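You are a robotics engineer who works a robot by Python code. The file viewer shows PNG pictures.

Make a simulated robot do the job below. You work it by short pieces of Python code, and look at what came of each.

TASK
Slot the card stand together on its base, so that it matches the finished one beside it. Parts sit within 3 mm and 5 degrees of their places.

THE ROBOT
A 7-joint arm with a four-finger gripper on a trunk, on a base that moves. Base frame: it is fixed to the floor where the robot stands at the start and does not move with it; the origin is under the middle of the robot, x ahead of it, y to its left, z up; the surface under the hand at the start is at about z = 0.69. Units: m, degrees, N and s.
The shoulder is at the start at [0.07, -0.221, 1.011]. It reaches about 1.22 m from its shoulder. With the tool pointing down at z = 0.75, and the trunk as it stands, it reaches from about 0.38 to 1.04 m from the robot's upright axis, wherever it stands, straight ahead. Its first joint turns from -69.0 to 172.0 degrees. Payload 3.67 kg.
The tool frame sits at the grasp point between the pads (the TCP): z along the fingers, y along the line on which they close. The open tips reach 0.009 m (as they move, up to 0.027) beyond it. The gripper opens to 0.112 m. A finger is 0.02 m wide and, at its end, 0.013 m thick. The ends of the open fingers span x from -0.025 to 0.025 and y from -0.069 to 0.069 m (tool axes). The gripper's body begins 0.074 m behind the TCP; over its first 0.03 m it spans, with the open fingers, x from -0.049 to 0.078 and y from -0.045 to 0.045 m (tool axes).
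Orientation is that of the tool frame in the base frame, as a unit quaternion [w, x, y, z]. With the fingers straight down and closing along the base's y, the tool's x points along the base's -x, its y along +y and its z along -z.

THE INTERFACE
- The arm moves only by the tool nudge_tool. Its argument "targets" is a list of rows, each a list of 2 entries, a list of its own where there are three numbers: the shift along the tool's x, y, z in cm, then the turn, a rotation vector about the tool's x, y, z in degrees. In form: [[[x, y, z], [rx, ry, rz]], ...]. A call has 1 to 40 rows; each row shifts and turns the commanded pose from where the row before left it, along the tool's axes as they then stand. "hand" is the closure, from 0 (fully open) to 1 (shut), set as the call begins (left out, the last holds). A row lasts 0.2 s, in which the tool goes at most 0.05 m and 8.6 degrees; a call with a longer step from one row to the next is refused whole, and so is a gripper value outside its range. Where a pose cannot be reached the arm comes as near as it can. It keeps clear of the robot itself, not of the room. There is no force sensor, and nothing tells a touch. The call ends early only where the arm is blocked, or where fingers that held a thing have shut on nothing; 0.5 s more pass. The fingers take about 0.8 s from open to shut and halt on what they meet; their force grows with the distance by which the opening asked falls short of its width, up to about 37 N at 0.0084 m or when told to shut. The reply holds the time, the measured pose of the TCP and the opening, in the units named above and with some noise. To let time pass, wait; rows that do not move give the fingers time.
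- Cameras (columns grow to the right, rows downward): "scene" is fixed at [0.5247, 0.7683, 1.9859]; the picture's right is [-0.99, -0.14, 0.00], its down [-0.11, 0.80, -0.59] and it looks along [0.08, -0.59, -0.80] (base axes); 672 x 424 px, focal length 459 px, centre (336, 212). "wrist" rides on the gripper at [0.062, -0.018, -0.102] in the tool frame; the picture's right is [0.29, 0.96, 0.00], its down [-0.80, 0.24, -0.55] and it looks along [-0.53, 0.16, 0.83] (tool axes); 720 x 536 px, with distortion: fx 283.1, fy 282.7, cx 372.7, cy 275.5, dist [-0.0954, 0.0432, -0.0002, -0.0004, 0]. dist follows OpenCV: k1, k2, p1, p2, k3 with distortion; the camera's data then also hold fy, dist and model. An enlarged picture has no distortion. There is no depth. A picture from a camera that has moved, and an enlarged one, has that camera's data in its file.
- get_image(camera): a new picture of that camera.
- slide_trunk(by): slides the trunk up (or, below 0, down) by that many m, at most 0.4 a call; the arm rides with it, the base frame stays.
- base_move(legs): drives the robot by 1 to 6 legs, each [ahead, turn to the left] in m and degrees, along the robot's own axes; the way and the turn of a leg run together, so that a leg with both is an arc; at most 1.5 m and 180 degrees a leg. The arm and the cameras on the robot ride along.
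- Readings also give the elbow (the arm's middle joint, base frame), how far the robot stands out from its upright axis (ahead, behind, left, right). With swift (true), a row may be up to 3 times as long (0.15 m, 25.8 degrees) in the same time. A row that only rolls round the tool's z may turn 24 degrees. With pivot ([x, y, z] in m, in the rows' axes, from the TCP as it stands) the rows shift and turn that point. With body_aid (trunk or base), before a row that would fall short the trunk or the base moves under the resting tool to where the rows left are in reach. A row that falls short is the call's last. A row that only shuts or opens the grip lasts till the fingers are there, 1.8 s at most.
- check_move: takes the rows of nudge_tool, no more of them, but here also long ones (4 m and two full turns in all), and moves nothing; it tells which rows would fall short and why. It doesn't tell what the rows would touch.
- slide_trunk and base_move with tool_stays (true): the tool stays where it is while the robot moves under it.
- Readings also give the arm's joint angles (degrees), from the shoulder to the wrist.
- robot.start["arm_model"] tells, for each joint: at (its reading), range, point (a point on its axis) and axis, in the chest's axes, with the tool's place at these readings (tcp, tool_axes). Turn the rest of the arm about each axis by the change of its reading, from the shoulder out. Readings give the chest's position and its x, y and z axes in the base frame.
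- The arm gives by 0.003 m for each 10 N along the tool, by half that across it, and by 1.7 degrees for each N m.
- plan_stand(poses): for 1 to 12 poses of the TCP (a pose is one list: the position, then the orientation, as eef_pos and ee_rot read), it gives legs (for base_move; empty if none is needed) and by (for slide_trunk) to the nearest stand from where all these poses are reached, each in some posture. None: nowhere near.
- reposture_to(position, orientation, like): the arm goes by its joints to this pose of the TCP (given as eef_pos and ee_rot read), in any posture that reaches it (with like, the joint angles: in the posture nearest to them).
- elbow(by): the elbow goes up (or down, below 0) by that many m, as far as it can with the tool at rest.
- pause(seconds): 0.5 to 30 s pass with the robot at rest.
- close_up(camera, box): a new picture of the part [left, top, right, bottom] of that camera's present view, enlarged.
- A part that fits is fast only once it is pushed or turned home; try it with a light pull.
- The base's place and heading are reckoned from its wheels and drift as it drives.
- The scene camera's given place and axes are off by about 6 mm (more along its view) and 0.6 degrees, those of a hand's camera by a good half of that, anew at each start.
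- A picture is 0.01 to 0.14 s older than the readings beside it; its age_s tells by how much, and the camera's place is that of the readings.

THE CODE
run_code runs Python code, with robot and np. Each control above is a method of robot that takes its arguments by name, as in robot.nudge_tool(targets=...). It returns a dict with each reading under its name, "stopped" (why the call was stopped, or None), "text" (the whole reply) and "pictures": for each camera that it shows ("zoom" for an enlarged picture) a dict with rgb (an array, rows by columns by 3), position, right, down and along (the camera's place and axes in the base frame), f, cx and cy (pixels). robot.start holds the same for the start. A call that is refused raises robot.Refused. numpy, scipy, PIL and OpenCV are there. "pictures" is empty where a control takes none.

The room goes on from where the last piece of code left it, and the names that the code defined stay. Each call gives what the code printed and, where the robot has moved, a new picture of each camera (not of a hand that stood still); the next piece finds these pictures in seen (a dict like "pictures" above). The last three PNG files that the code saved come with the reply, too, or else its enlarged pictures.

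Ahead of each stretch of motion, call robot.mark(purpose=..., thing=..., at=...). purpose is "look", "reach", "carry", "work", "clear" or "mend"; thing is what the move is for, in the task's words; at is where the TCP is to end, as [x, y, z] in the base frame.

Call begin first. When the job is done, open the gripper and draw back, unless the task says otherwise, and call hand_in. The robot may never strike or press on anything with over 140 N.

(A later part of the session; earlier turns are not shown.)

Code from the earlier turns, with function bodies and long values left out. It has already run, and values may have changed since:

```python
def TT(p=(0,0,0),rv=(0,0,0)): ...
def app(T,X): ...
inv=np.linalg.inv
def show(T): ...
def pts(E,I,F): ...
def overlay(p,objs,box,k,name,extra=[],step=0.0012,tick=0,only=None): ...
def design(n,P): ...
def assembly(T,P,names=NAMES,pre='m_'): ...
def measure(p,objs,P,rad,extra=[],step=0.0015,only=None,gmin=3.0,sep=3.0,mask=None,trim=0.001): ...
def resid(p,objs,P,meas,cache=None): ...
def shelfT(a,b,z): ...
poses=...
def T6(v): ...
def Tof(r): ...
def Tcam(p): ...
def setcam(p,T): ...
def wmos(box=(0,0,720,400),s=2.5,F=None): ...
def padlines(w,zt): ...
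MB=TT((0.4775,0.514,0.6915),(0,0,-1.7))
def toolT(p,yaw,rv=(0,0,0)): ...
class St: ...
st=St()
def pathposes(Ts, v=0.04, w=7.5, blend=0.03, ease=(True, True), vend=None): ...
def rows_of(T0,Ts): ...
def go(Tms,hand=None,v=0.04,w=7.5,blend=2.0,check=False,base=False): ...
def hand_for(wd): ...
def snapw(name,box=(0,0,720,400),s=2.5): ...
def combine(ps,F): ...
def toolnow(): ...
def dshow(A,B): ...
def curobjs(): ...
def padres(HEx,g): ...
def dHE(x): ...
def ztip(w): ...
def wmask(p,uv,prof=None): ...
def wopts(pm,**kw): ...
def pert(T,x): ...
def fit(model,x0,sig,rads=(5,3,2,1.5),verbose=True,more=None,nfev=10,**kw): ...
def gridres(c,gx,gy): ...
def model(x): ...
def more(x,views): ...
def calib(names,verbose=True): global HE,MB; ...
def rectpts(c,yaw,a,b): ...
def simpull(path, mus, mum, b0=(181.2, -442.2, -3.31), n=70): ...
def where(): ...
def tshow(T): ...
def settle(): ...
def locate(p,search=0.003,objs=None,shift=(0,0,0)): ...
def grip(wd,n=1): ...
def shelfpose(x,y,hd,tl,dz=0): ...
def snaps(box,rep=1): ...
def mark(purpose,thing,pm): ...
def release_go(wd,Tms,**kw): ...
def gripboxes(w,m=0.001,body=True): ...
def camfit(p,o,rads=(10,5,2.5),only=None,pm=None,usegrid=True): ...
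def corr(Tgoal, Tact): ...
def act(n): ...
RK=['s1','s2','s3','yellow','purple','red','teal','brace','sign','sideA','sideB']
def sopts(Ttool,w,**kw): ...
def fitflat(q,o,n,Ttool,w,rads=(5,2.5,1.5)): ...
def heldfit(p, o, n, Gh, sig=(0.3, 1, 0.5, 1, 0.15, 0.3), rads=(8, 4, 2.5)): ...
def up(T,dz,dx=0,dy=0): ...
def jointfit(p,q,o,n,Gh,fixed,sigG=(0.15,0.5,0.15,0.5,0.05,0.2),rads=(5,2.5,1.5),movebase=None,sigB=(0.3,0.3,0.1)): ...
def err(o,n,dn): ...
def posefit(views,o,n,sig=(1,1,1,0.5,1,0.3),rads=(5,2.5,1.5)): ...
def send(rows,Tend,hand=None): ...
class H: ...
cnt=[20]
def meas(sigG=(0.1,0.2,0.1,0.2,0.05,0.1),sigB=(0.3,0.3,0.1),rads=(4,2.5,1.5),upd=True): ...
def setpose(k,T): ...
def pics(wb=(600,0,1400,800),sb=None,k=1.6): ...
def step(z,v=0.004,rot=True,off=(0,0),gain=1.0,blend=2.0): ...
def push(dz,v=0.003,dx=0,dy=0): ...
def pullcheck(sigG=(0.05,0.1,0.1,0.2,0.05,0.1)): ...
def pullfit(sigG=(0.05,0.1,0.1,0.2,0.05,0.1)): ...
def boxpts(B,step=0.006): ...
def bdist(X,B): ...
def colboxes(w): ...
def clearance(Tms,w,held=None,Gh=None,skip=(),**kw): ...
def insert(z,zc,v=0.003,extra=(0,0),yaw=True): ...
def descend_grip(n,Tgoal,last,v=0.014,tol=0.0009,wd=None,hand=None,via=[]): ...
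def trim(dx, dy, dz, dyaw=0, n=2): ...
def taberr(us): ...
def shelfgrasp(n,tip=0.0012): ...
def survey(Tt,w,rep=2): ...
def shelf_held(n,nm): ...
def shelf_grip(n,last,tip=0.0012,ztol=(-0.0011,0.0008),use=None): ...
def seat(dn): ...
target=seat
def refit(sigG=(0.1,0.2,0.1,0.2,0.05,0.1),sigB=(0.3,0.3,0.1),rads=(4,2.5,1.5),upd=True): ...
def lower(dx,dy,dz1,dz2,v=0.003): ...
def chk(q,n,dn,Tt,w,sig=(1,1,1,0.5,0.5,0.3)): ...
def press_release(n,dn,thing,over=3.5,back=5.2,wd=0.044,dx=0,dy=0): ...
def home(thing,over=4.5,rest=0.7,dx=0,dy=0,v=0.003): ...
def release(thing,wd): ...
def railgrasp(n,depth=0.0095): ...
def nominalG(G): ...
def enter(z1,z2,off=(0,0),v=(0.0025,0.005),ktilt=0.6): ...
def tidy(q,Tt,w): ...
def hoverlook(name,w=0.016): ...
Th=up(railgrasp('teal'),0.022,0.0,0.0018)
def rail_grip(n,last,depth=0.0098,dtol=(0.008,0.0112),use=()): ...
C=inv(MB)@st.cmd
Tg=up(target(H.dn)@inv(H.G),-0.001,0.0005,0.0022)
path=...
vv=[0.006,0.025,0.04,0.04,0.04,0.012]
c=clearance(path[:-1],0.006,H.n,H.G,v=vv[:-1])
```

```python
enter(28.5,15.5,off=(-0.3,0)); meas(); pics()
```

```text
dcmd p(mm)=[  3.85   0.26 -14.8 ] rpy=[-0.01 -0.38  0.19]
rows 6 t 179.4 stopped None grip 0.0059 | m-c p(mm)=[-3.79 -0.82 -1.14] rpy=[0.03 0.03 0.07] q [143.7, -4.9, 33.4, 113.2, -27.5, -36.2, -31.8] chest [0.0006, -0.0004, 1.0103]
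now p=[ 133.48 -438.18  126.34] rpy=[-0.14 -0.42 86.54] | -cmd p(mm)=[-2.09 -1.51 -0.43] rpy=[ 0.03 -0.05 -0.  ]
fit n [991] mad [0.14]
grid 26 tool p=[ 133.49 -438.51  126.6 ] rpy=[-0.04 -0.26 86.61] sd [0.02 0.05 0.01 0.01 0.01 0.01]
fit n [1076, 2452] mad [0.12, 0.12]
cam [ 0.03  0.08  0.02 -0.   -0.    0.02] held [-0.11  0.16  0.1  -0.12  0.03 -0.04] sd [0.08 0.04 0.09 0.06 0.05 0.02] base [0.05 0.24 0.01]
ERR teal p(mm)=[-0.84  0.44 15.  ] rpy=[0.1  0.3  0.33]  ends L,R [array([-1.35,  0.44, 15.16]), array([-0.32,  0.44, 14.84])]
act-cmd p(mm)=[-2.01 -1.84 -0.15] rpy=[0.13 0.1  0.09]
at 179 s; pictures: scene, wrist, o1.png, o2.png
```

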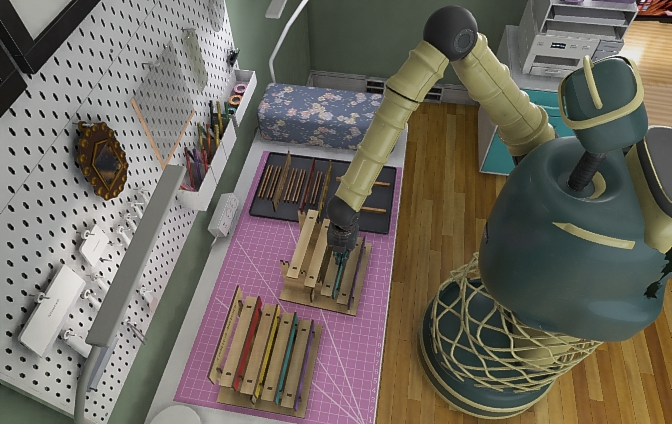

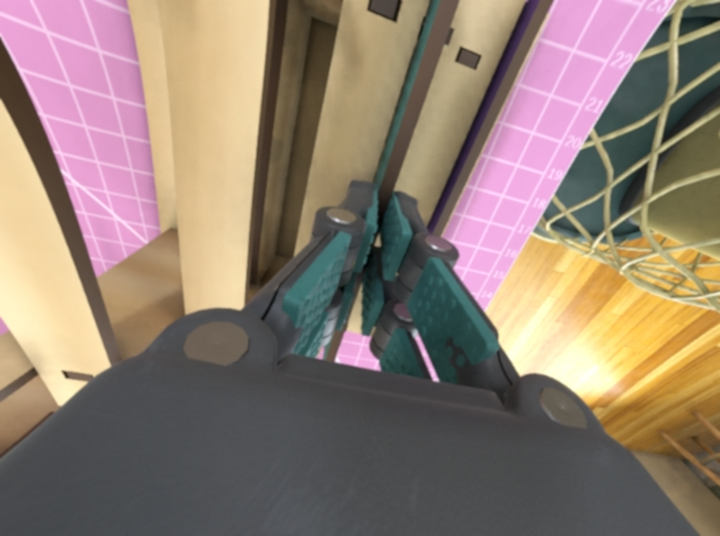

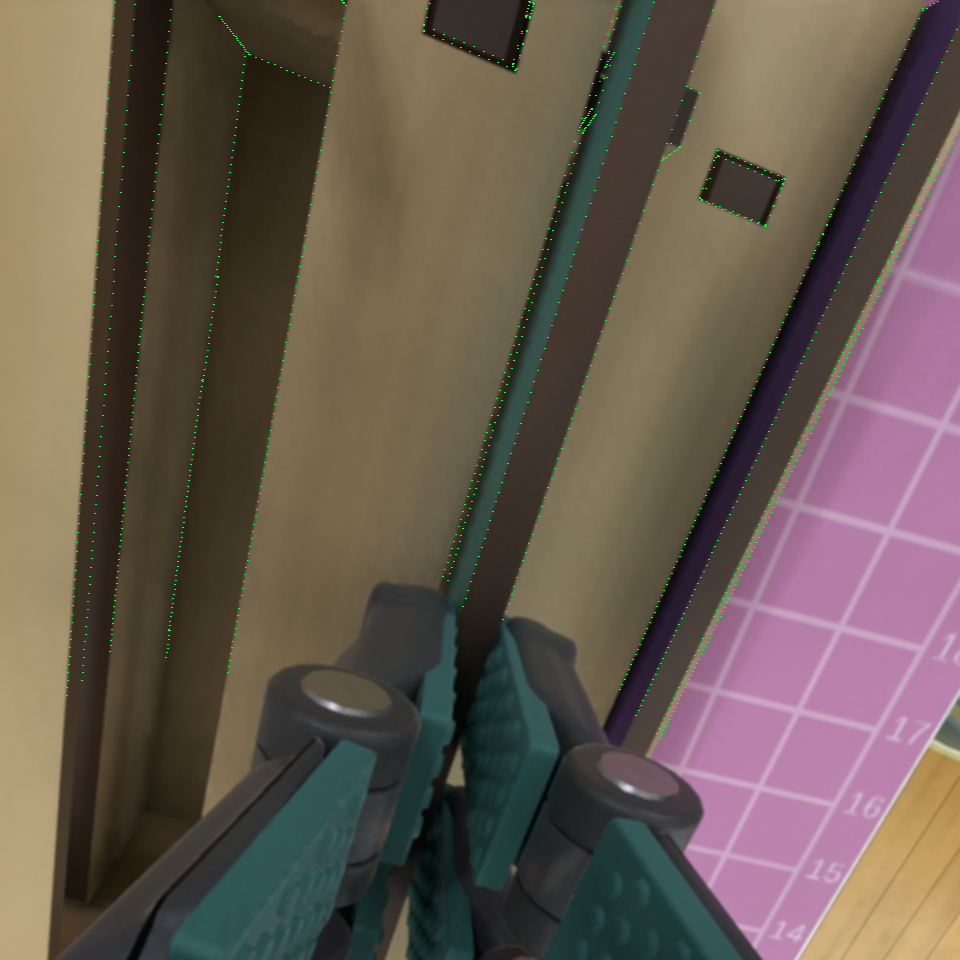

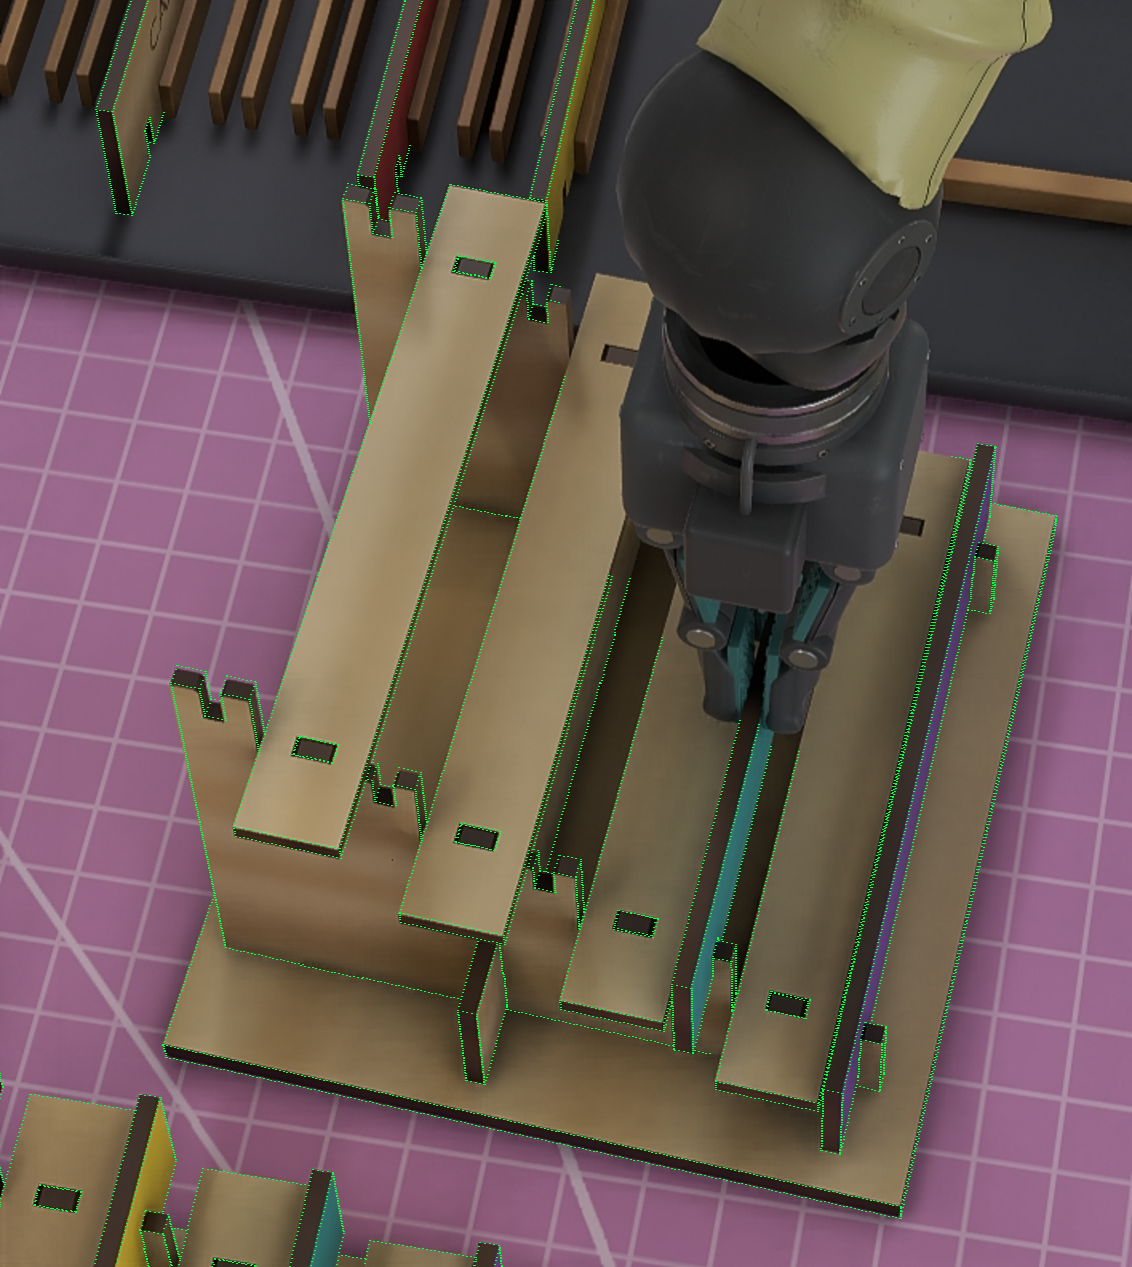

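```python
def home2(thing,over=5.0,rest=0.9,g=0.9,gy=0.7,v=0.004):
    Tg=target(H.dn)@inv(H.G); mark('work',thing,Tg[:3,3])
    x,y,z=H.E[:3,3]*1000; dyaw=-gy*np.degrees(np.arctan2(H.E[1,0],H.E[0,0])); Tp=act(H.last)@H.G
    C=TT(Tp[:3,3])@TT(rv=(0,0,dyaw))@TT(-Tp[:3,3])@inv(MB)@st.cmd; R=T6(poses['base'][1])[:3,:3]
    f=lambda dz: MB@TT(R@np.array([-g*x,-g*y,dz])/1000)@C
    Ts=[f(-0.5)]; Ts+=pathposes([Ts[-1],f(-z-over)],v,7.5,1.0); Ts+=[Ts[-1]]; Ts+=pathposes([Ts[-1],f(-z-rest)],0.0045,7.5,1.0)
    send(rows_of(st.cmd,Ts),Ts[-1]); settle()
home2('teal rail',rest=1.0); meas(sigG=(0.2,0.5,0.5,0.7,0.15,0.1)); pics(); print(show(H.G))
```

```text
rows 10 t 181.6 stopped None grip 0.0059 | m-c p(mm)=[-1.11 -1.14  1.36] rpy=[ 0.03  0.03 -0.02] q [142.6, -5.7, 32.6, 113.0, -27.7, -34.9, -31.4] chest [0.0006, -0.0004, 1.0102]
now p=[ 135.09 -438.17  112.9 ] rpy=[-0.11 -0.3  86.16] | -cmd p(mm)=[-1.19 -1.09  2.14] rpy=[ 0.06  0.07 -0.16]
fit n [821] mad [0.16]
grid 31 tool p=[ 134.33 -439.02  111.38] rpy=[-0.23 -0.42 86.29] sd [0.02 0.05 0.02 0.01 0.01 0.01]
fit n [854, 2382] mad [0.11, 0.17]
cam [ 0.93  0.08 -0.12  0.1   0.13 -0.04] held [-0.01 -0.06 -0.18 -0.03  0.    0.05] sd [0.16 0.05 0.27 0.07 0.12 0.03] base [ 0.62  0.   -0.03]
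ERR teal p(mm)=[ 0.22  0.07 -0.04] rpy=[ 0.01  0.29 -0.07]  ends L,R [array([ 0.34,  0.07, -0.02]), array([ 0.1 ,  0.07, -0.06])]
act-cmd p(mm)=[-1.18 -1.7   0.63] rpy=[ 0.04  0.07 -0.07]
p(mm)=[-0.14  0.13 60.44] rpy=[-179.88   -0.6   -90.02]
at 182 s; pictures: scene, wrist, o1.png, o2.png
```

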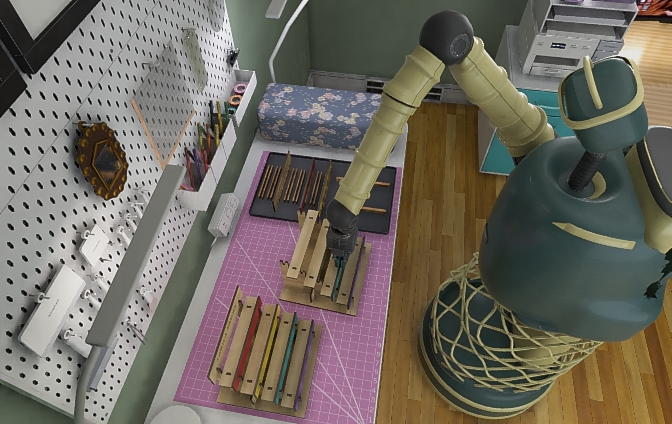

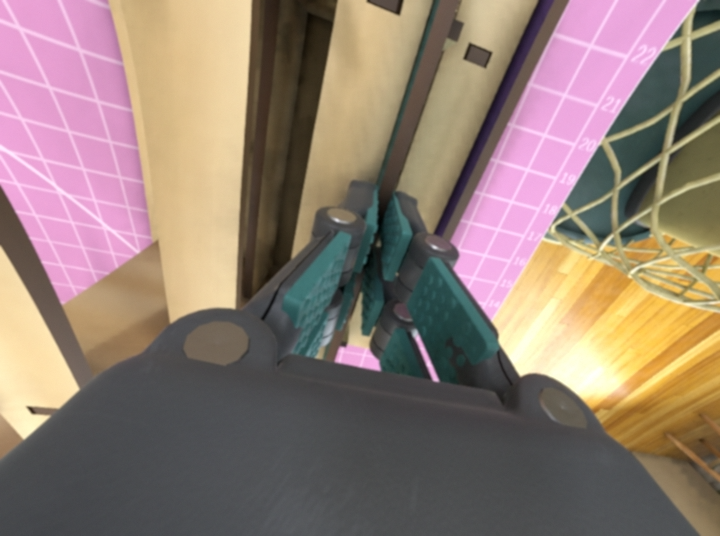

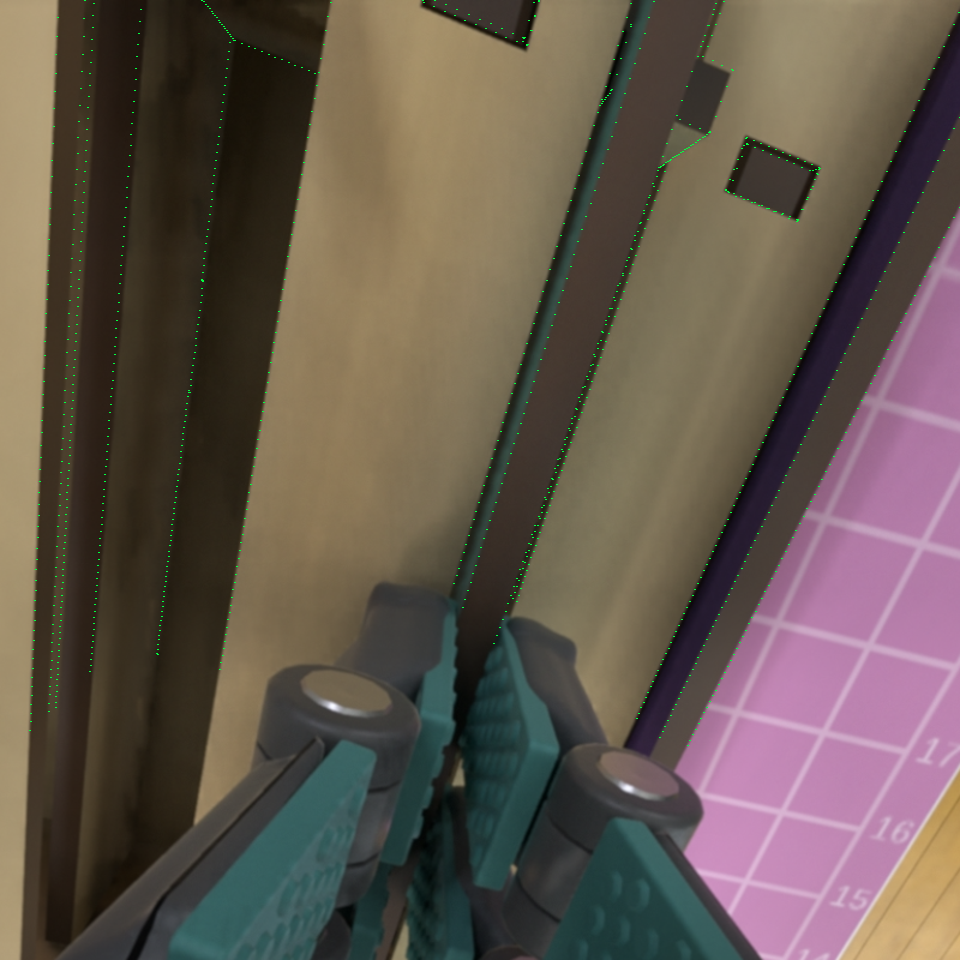

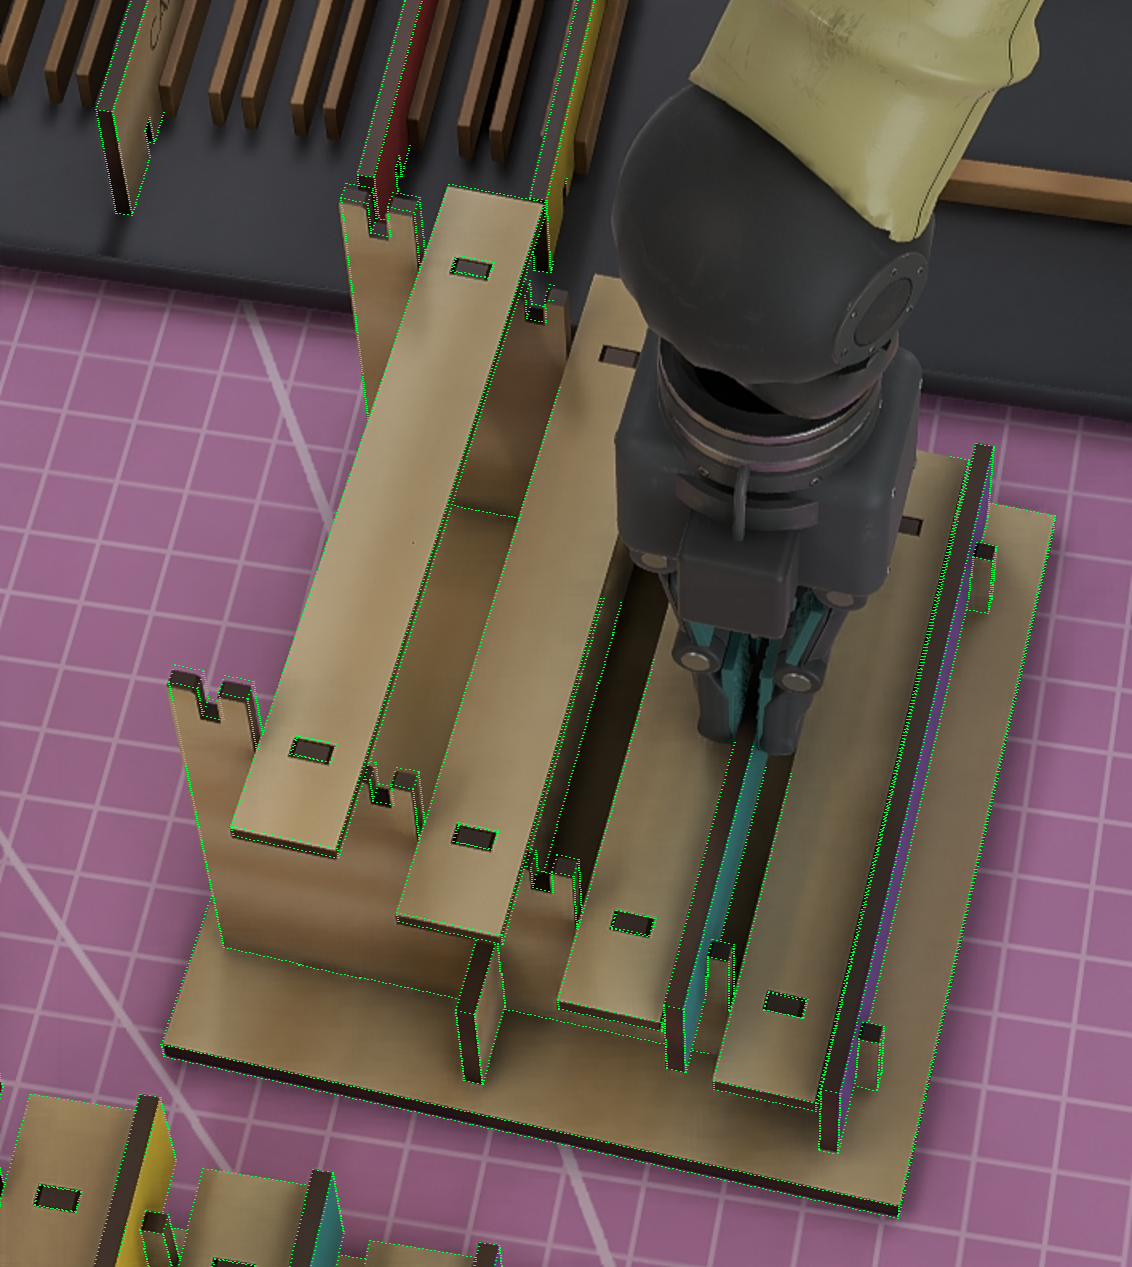

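```python
release('teal rail',0.016)
C=inv(MB)@st.cmd
Th=up(railgrasp('yellow'),0.022,0.0008,0.0022)
path=[up(C,0.03), up(C,0.042,-0.008,-0.06), up(C,0.04,0.0,-0.19), up(Th,0.03,-0.012,0.012), Th]
vv=[0.02,0.04,0.045,0.045,0.018]
c=clearance(path,0.016,v=vv,skip=('teal','s2')); go(path,v=vv,check=True); assert c>0.010
mark('reach','yellow rail',railgrasp('yellow')[:3,3]); go(path,v=vv); hoverlook('h_ye')
```

```text
rows 1 t 182.2 stopped None grip 0.016 | m-c p(mm)=[-1.01 -1.24  1.16] rpy=[ 0.03  0.03 -0.02] q [142.5, -5.7, 32.6, 113.0, -27.7, -34.9, -31.4] chest [0.0005, -0.0004, 1.0103]
rows 14 clear: [(('hand', 'yellow'), 13.5, 13)]
14 every row is in reach
rows 14 t 185.6 stopped None grip 0.016 | m-c p(mm)=[0.75 0.08 0.26] rpy=[ 0.35  0.14 -0.06] q [138.8, 20.8, 14.5, 109.0, -41.1, -39.6, -56.5] chest [0.0006, -0.0007, 1.0098]
now p=[ 250.24 -758.58   87.04] rpy=[ 0.31  0.06 89.75] | -cmd p(mm)=[ 0.51 -1.   -0.61] rpy=[ 0.31  0.05 -0.25]
fit n [418] mad [0.06]
base [ 181.6  -442.39    9.      0.      0.     -3.65]
fit n [413] mad [0.07]
sideA d [ 0.74 -0.12 -0.   -0.    0.    0.03] sd [0.04 0.06 0.03 0.04 0.02 0.03]
ERR sideA p(mm)=[ 0.44  0.05 -0.  ] rpy=[-0.    0.   -0.16]
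  tab y [0.26, 0.13, -0.0, -0.13]
fit n [320] mad [0.09]
sideB d [ 0.51 -0.12  0.    0.01  0.    0.04] sd [0.05 0.15 0.03 0.08 0.02 0.06]
ERR sideB p(mm)=[0.22 0.15 0.  ] rpy=[ 0.01  0.   -0.18]
  tab y [0.37, 0.22, 0.07, -0.08]
fit n [216] mad [0.03]
s3 d [-0.04 -0.3   0.    0.   -0.    0.17] sd [0.04 0.05 0.02 0.02 0.02 0.04]
  vs seat p(mm)=[-0.02 -0.31  0.  ] rpy=[ 0.   -0.    0.17]
ERR s3 p(mm)=[0.3  0.01 0.  ] rpy=[ 0.  -0.   0.1]
fit n [224] mad [0.03]
s2 d [-0.34  0.13  0.   -0.    0.    0.01] sd [0.04 0.04 0.02 0.02 0.02 0.04]
  vs seat p(mm)=[-0.35  0.1   0.  ] rpy=[-0.   -0.    0.01]
ERR s2 p(mm)=[-0.01  0.28  0.  ] rpy=[-0.   -0.   -0.06]
fit n [230] mad [0.03]
s1 d [ 0.06 -0.32  0.   -0.   -0.    0.01] sd [0.04 0.04 0.02 0.02 0.02 0.03]
  vs seat p(mm)=[ 0.08 -0.32  0.  ] rpy=[-0.   -0.    0.01]
ERR s1 p(mm)=[ 0.41 -0.28  0.  ] rpy=[-0.   -0.   -0.06]
fit n [228] mad [0.04]
s4 d [ 0.11 -0.3   0.    0.   -0.    0.03] sd [0.04 0.04 0.02 0.02 0.02 0.03]
  vs seat p(mm)=[ 0.13 -0.29  0.  ] rpy=[0.   0.   0.03]
ERR s4 p(mm)=[ 0.46 -0.4   0.  ] rpy=[ 0.    0.   -0.04]
fit n [346] mad [0.03]
purple d [-0.05  0.12 -0.    0.    0.05  0.07] sd [0.03 0.12 0.02 0.02 0.07 0.02]
  vs seat p(mm)=[-0.05  0.11 -0.  ] rpy=[-0.    0.05  0.07]
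ERR purple p(mm)=[ 0.28  0.5  -0.  ] rpy=[-0.    0.05 -0.  ]
fit n [521] mad [0.03]
teal d [ 0.25 -0.12  0.    0.    0.09 -0.  ] sd [0.03 0.11 0.02 0.02 0.06 0.01]
  vs seat p(mm)=[ 0.25 -0.11  0.  ] rpy=[-0.01  0.09 -0.  ]
ERR teal p(mm)=[0.58 0.13 0.  ] rpy=[-0.01  0.09 -0.07]
fit n [673] mad [0.11]
grid 6 tool p=[ 249.56 -758.16   87.79] rpy=[ 0.25  0.12 89.75] sd [0.07 0.1  0.04 0.02 0.03 0.01]
act-cmd p(mm)=[-0.14 -0.56  0.14] rpy=[ 0.25  0.12 -0.25]
at 186 s; pictures: scene, wrist, o2.png, o1.png
```

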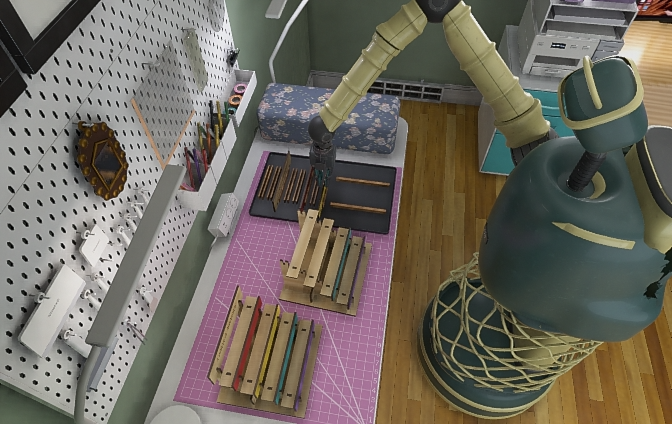

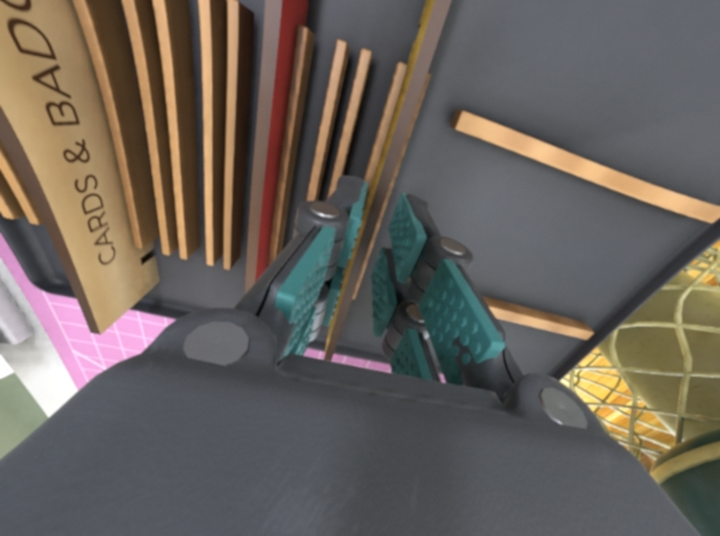

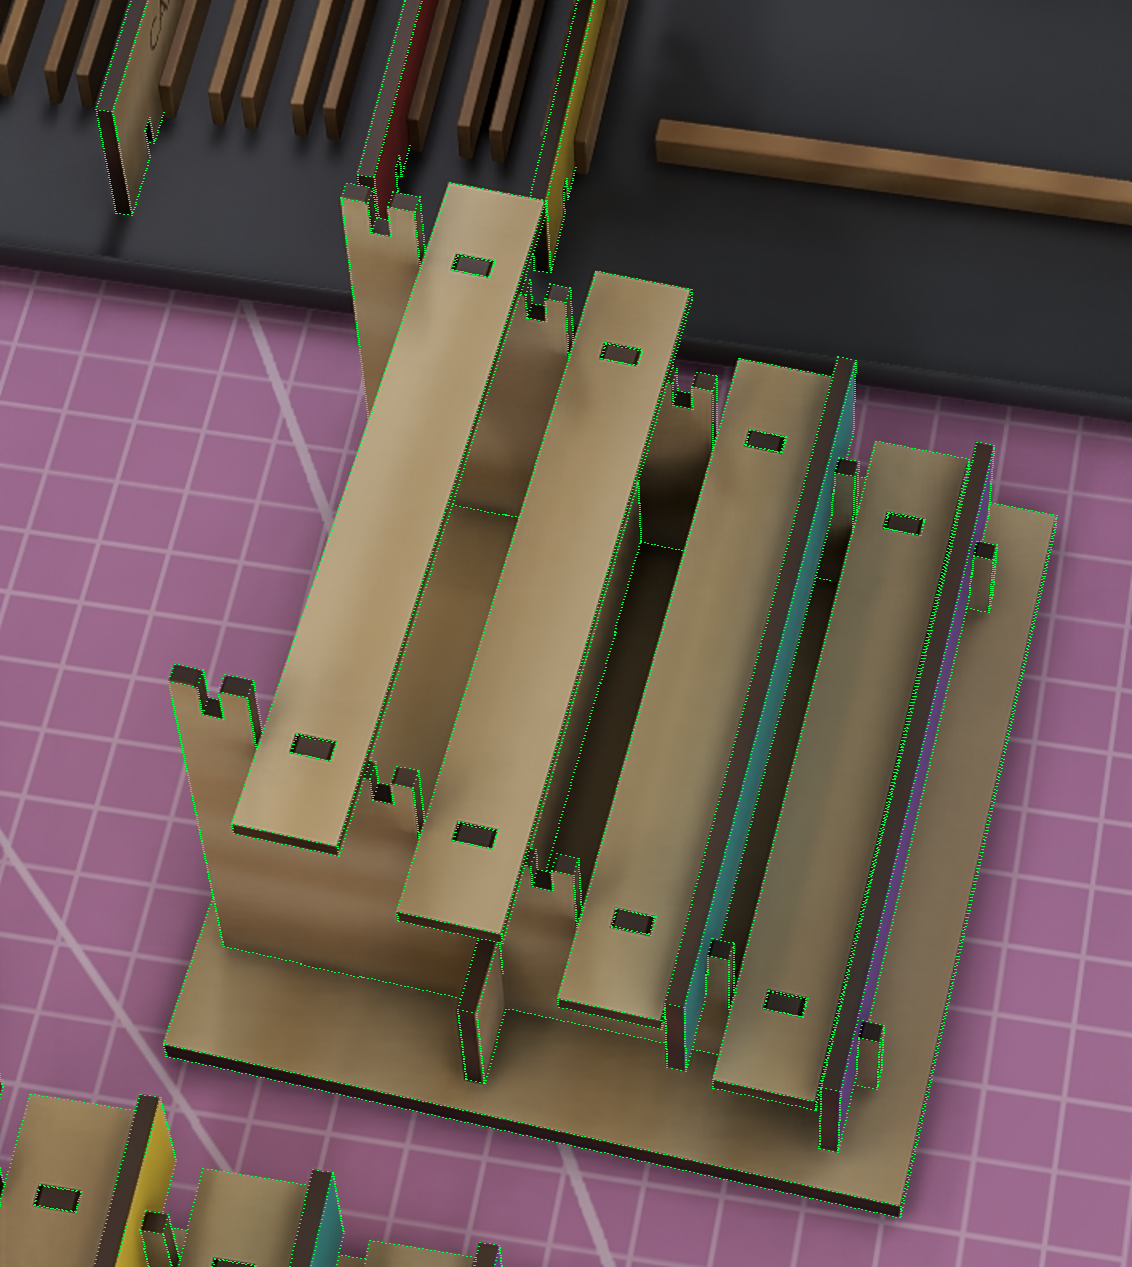

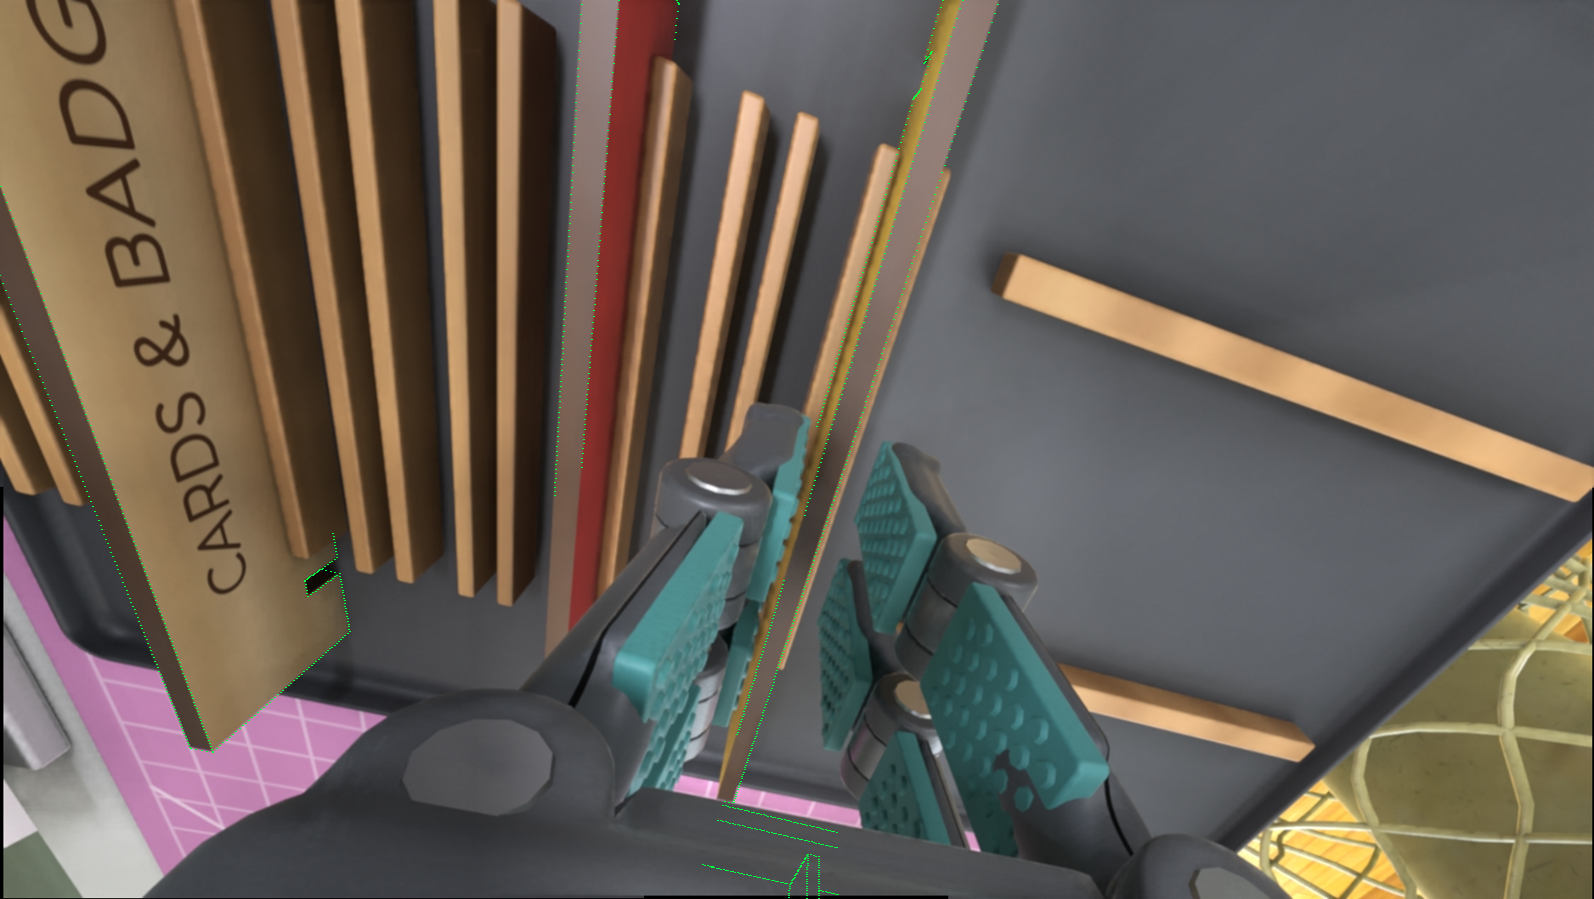

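```python
rail_grip('yellow','h_ye')
H.dn='rail2'
C=inv(MB)@st.cmd; Tg=up(target(H.dn)@inv(H.G),-0.0007,0.0008,0.0022); print(tshow(Tg))
path=[up(C,0.026), up(C,0.06,-0.006), up(C,0.12,-0.06,0.025), up(Tg,0.052,-0.016,-0.215), up(Tg,0.045,-0.008,-0.025), up(Tg,0.031,-0.0025)]
vv=[0.006,0.025,0.04,0.04,0.04,0.012]
clearance(path,0.006,H.n,H.G,v=vv); c=clearance(path[:-1],0.006,H.n,H.G,v=vv[:-1]); go(path,v=vv,check=True)
assert c>0.010 and 0.005<st.r['grip_width']<0.007 and 0.0592<H.G[2,3]<0.063
mark('carry','yellow rail',Tg[:3,3]); go(path,v=vv); settle(); meas(sigG=(0.3,1,0.3,1.5,0.15,0.3),rads=(8,4,1.5)); pics(); print(show(H.G))
```

```text
rows 5 t 186.9 stopped None grip 0.016 | m-c p(mm)=[-1.88  1.3   0.08] rpy=[0.12 0.1  0.02] q [137.0, 19.9, 13.6, 109.2, -42.1, -37.3, -56.1] chest [0.0005, -0.0007, 1.0099]
now p=[ 248.22 -759.23   64.95] rpy=[-0.23  0.01 90.21] | -cmd p(mm)=[-1.17 -0.58 -0.18] rpy=[ 0.03  0.13 -0.03]
fit n [538] mad [0.14]
grid 3 tool p=[ 247.52 -759.57   64.9 ] rpy=[-0.18 -0.03 90.22] sd [0.06 0.1  0.04 0.02 0.03 0.01]
grasp offset (tool) [-0.23  1.38  0.45] depth 10.25
rows 4 t 188.1 stopped None grip 0.006 | m-c p(mm)=[-1.65 -0.48 -0.42] rpy=[0.12 0.1  0.02] q [136.9, 20.0, 13.7, 109.0, -42.0, -37.5, -56.2] chest [0.0006, -0.0007, 1.0098]
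now p=[ 249.79 -759.6    63.79] rpy=[-0.2   0.04 90.12] | -cmd p(mm)=[-0.58 -0.97 -1.34] rpy=[ 0.06  0.16 -0.12]
fit n [296] mad [0.21]
grid 1 tool p=[ 248.9  -760.6    64.59] rpy=[-0.   -0.01 90.25] sd [0.07 0.27 0.15 0.05 0.04 0.04]
G0 p(mm)=[-0.8   0.01 60.44] rpy=[-180.     -0.01  -89.75]
fit n [108] mad [0.16]
held d [ 0.06 -0.72 -0.02  0.79  0.   -0.26] sd [0.05 0.08 0.05 0.06 0.02 0.04]
G p(mm)=[-0.74 -0.72 60.42] rpy=[180.     0.78 -90.01]
p=[ 183.49 -440.91  144.72] rpy=[ 0.   -0.   86.28]
rows 20 clear: [(('part', 's1'), 3.8, 19), (('part', 'sideB'), 4.3, 19), (('part', 'sideA'), 4.3, 19)]
rows 17 clear: [(('part', 's1'), 14.5, 16), (('part', 'sideB'), 18.3, 16), (('part', 'sideA'), 18.3, 16)]
20 every row is in reach
rows 20 t 192.7 stopped None grip 0.006 | m-c p(mm)=[ 0.08 -0.74  0.32] rpy=[-0.21  0.08 -0.15] q [144.1, -2.3, 33.3, 106.5, -25.1, -44.4, -36.7] chest [0.0006, -0.0004, 1.0098]
now p=[ 180.76 -442.7   177.58] rpy=[-0.24  0.11 86.11] | -cmd p(mm)=[-0.29 -1.78  1.86] rpy=[-0.24  0.12 -0.17]
fit n [933] mad [0.14]
grid 66 tool p=[ 180.99 -442.48  176.04] rpy=[-0.16  0.16 86.14] sd [0.02 0.05 0.02 0.01 0.   0.  ]
fit n [1084, 2846] mad [0.13, 0.06]
cam [ 0.02 -0.04 -0.01  0.01  0.   -0.  ] held [ 0.55 -0.42 -0.23  0.52 -0.11 -0.03] sd [0.08 0.02 0.17 0.03 0.08 0.02] base [ 0. -0. -0.]
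ERR yellow p(mm)=[-1.48 -0.23 30.86] rpy=[-0.06 -0.36 -0.11]  ends L,R [array([-1.3 , -0.23, 30.77]), array([-1.65, -0.23, 30.95])]
act-cmd p(mm)=[ 0.01 -1.6   0.33] rpy=[-0.16  0.17 -0.14]
p(mm)=[-0.19 -0.62 60.18] rpy=[-179.89    0.52  -90.03]
at 193 s; pictures: scene, wrist, o1.png, o2.png
```

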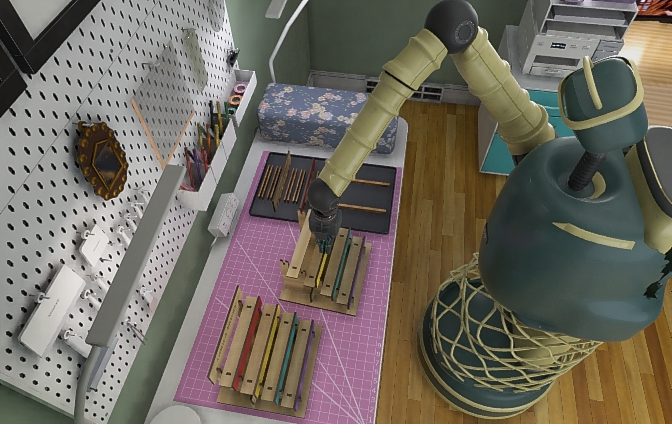

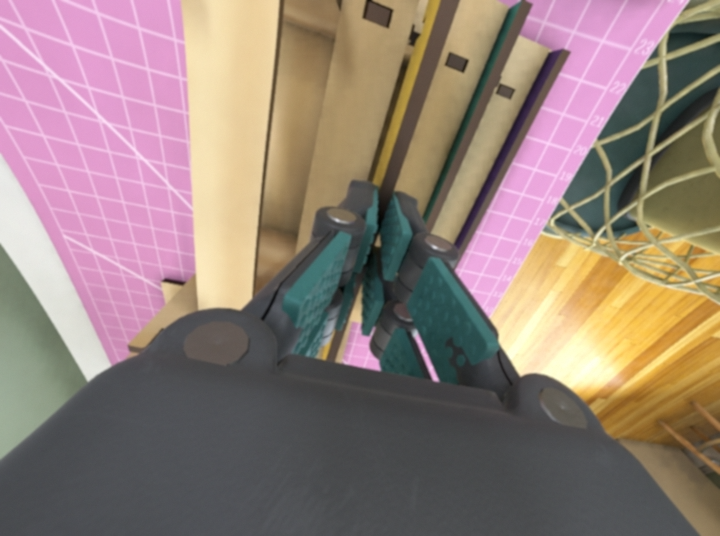

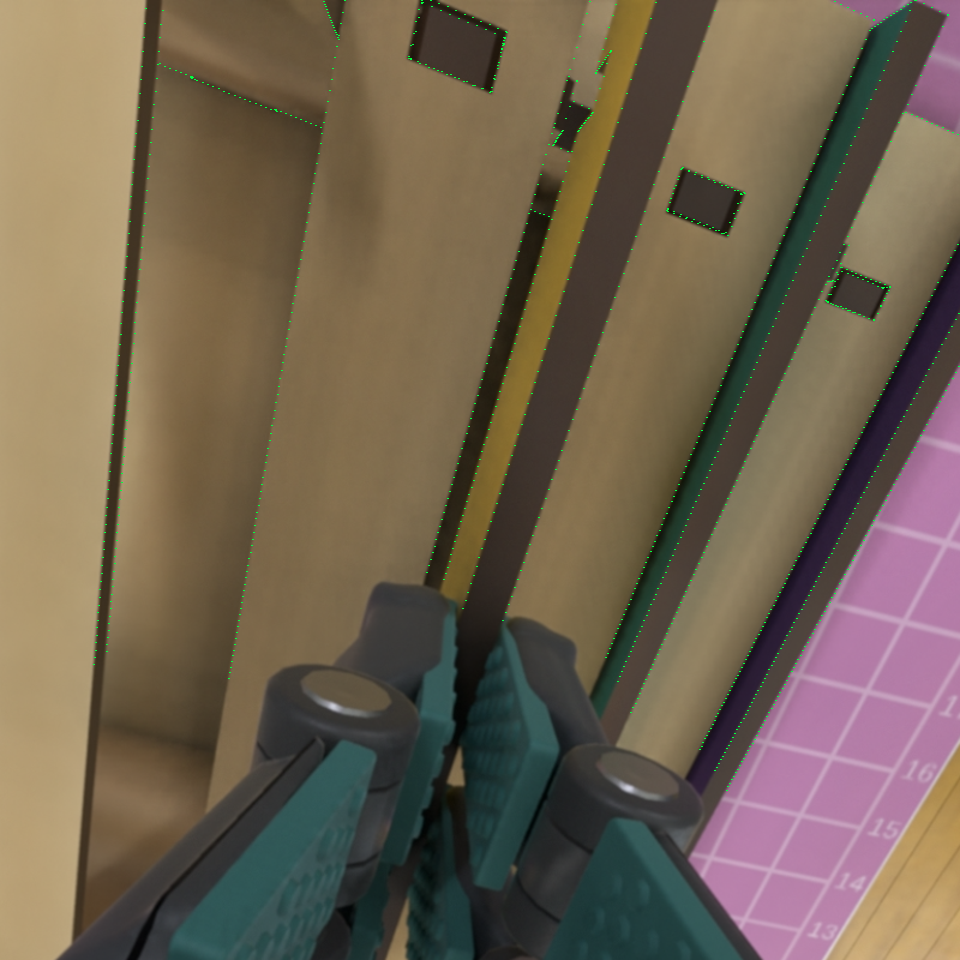

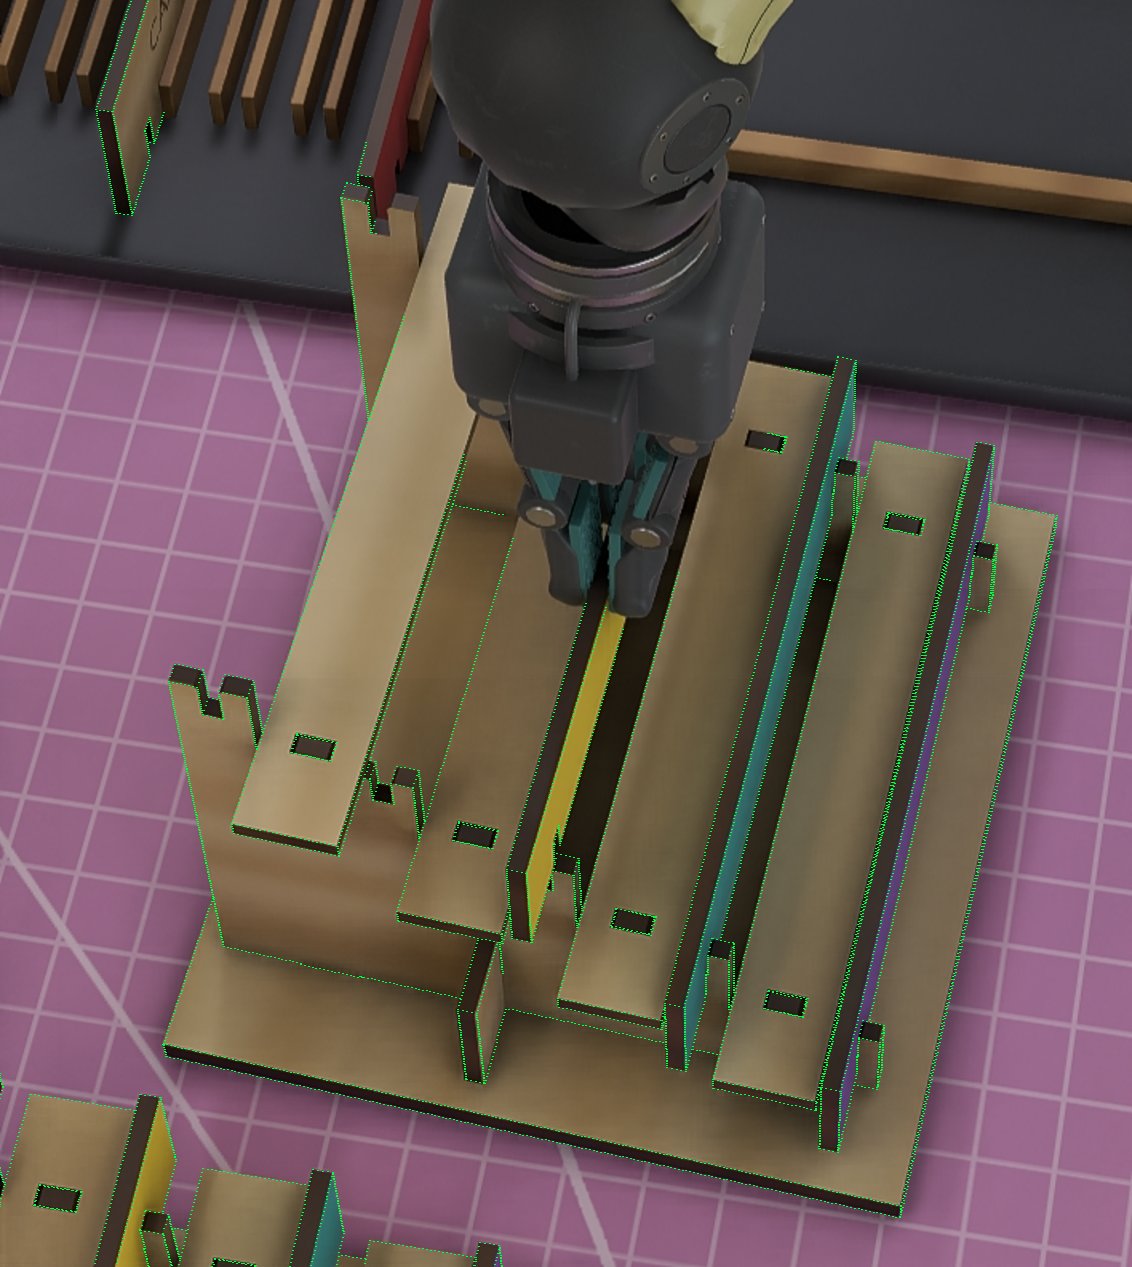

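```python
def lined(tol=1.4):
    return all(np.abs((app(H.E,[0,s*0.09,0])*1000-[0,s*90,0])[:2]).max()<tol for s in(1,-1))
enter(28.5,15.5,off=(0.3,0)); meas()
if lined() and H.E[2,3]<0.0175:
    home2('yellow rail',rest=1.0); meas(sigG=(0.2,0.5,0.5,0.7,0.15,0.1))
pics(); print(show(H.G))
```

```text
dcmd p(mm)=[  2.02   0.06 -15.36] rpy=[0.05 0.22 0.11]
rows 5 t 194.1 stopped None grip 0.006 | m-c p(mm)=[-0.23 -0.43  2.38] rpy=[-0.27 -0.14 -0.26] q [143.0, -3.0, 32.7, 106.5, -25.4, -43.0, -36.5] chest [0.0006, -0.0005, 1.0098]
now p=[ 183.59 -441.56  160.51] rpy=[-0.12  0.12 86.05] | -cmd p(mm)=[ 0.56 -0.74  0.16] rpy=[-0.17 -0.09 -0.35]
fit n [876] mad [0.13]
grid 64 tool p=[ 182.72 -442.35  161.11] rpy=[-0.18  0.16 86.13] sd [0.02 0.05 0.02 0.01 0.01 0.  ]
fit n [931, 2813] mad [0.13, 0.05]
cam [-0.    0.03  0.   -0.    0.   -0.  ] held [-0.    0.11 -0.01 -0.16 -0.01  0.01] sd [0.08 0.03 0.09 0.05 0.05 0.01] base [-0.01  0.01 -0.  ]
ERR yellow p(mm)=[ 0.14  0.03 15.93] rpy=[-0.07 -0.22 -0.13]  ends L,R [array([ 0.34,  0.03, 15.82]), array([-0.07,  0.03, 16.04])]
act-cmd p(mm)=[-0.29 -1.47  0.76] rpy=[-0.23 -0.06 -0.26]
rows 11 t 196.5 stopped None grip 0.006 | m-c p(mm)=[-1.7  -0.41  2.32] rpy=[-0.18 -0.06  0.13] q [142.0, -3.5, 32.3, 106.9, -25.9, -41.5, -36.5] chest [-0.0003, 0.0001, 1.0103]
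now p=[ 182.55 -442.72  145.02] rpy=[-0.13  0.17 86.58] | -cmd p(mm)=[-0.39 -1.85  1.6 ] rpy=[-0.18 -0.04  0.09]
fit n [844] mad [0.13]
grid 20 tool p=[ 182.28 -442.37  145.19] rpy=[-0.11  0.07 86.34] sd [0.03 0.07 0.02 0.02 0.01 0.01]
fit n [902, 2721] mad [0.12, 0.07]
cam [-0.57  0.3  -0.04  0.    0.02  0.18] held [-0.07  0.05 -0.17 -0.1  -0.02  0.04] sd [0.14 0.05 0.26 0.08 0.11 0.03] base [-0.85  0.18  0.2 ]
ERR yellow p(mm)=[-0.25  0.19  0.15] rpy=[ 0.03 -0.17  0.02]  ends L,R [array([-0.29,  0.19,  0.2 ]), array([-0.21,  0.19,  0.1 ])]
act-cmd p(mm)=[-1.41 -1.24  1.73] rpy=[-0.15 -0.12  0.04]
p(mm)=[-0.26 -0.45 60.  ] rpy=[-179.86    0.26  -89.98]
at 197 s; pictures: scene, wrist, o1.png, o2.png
```

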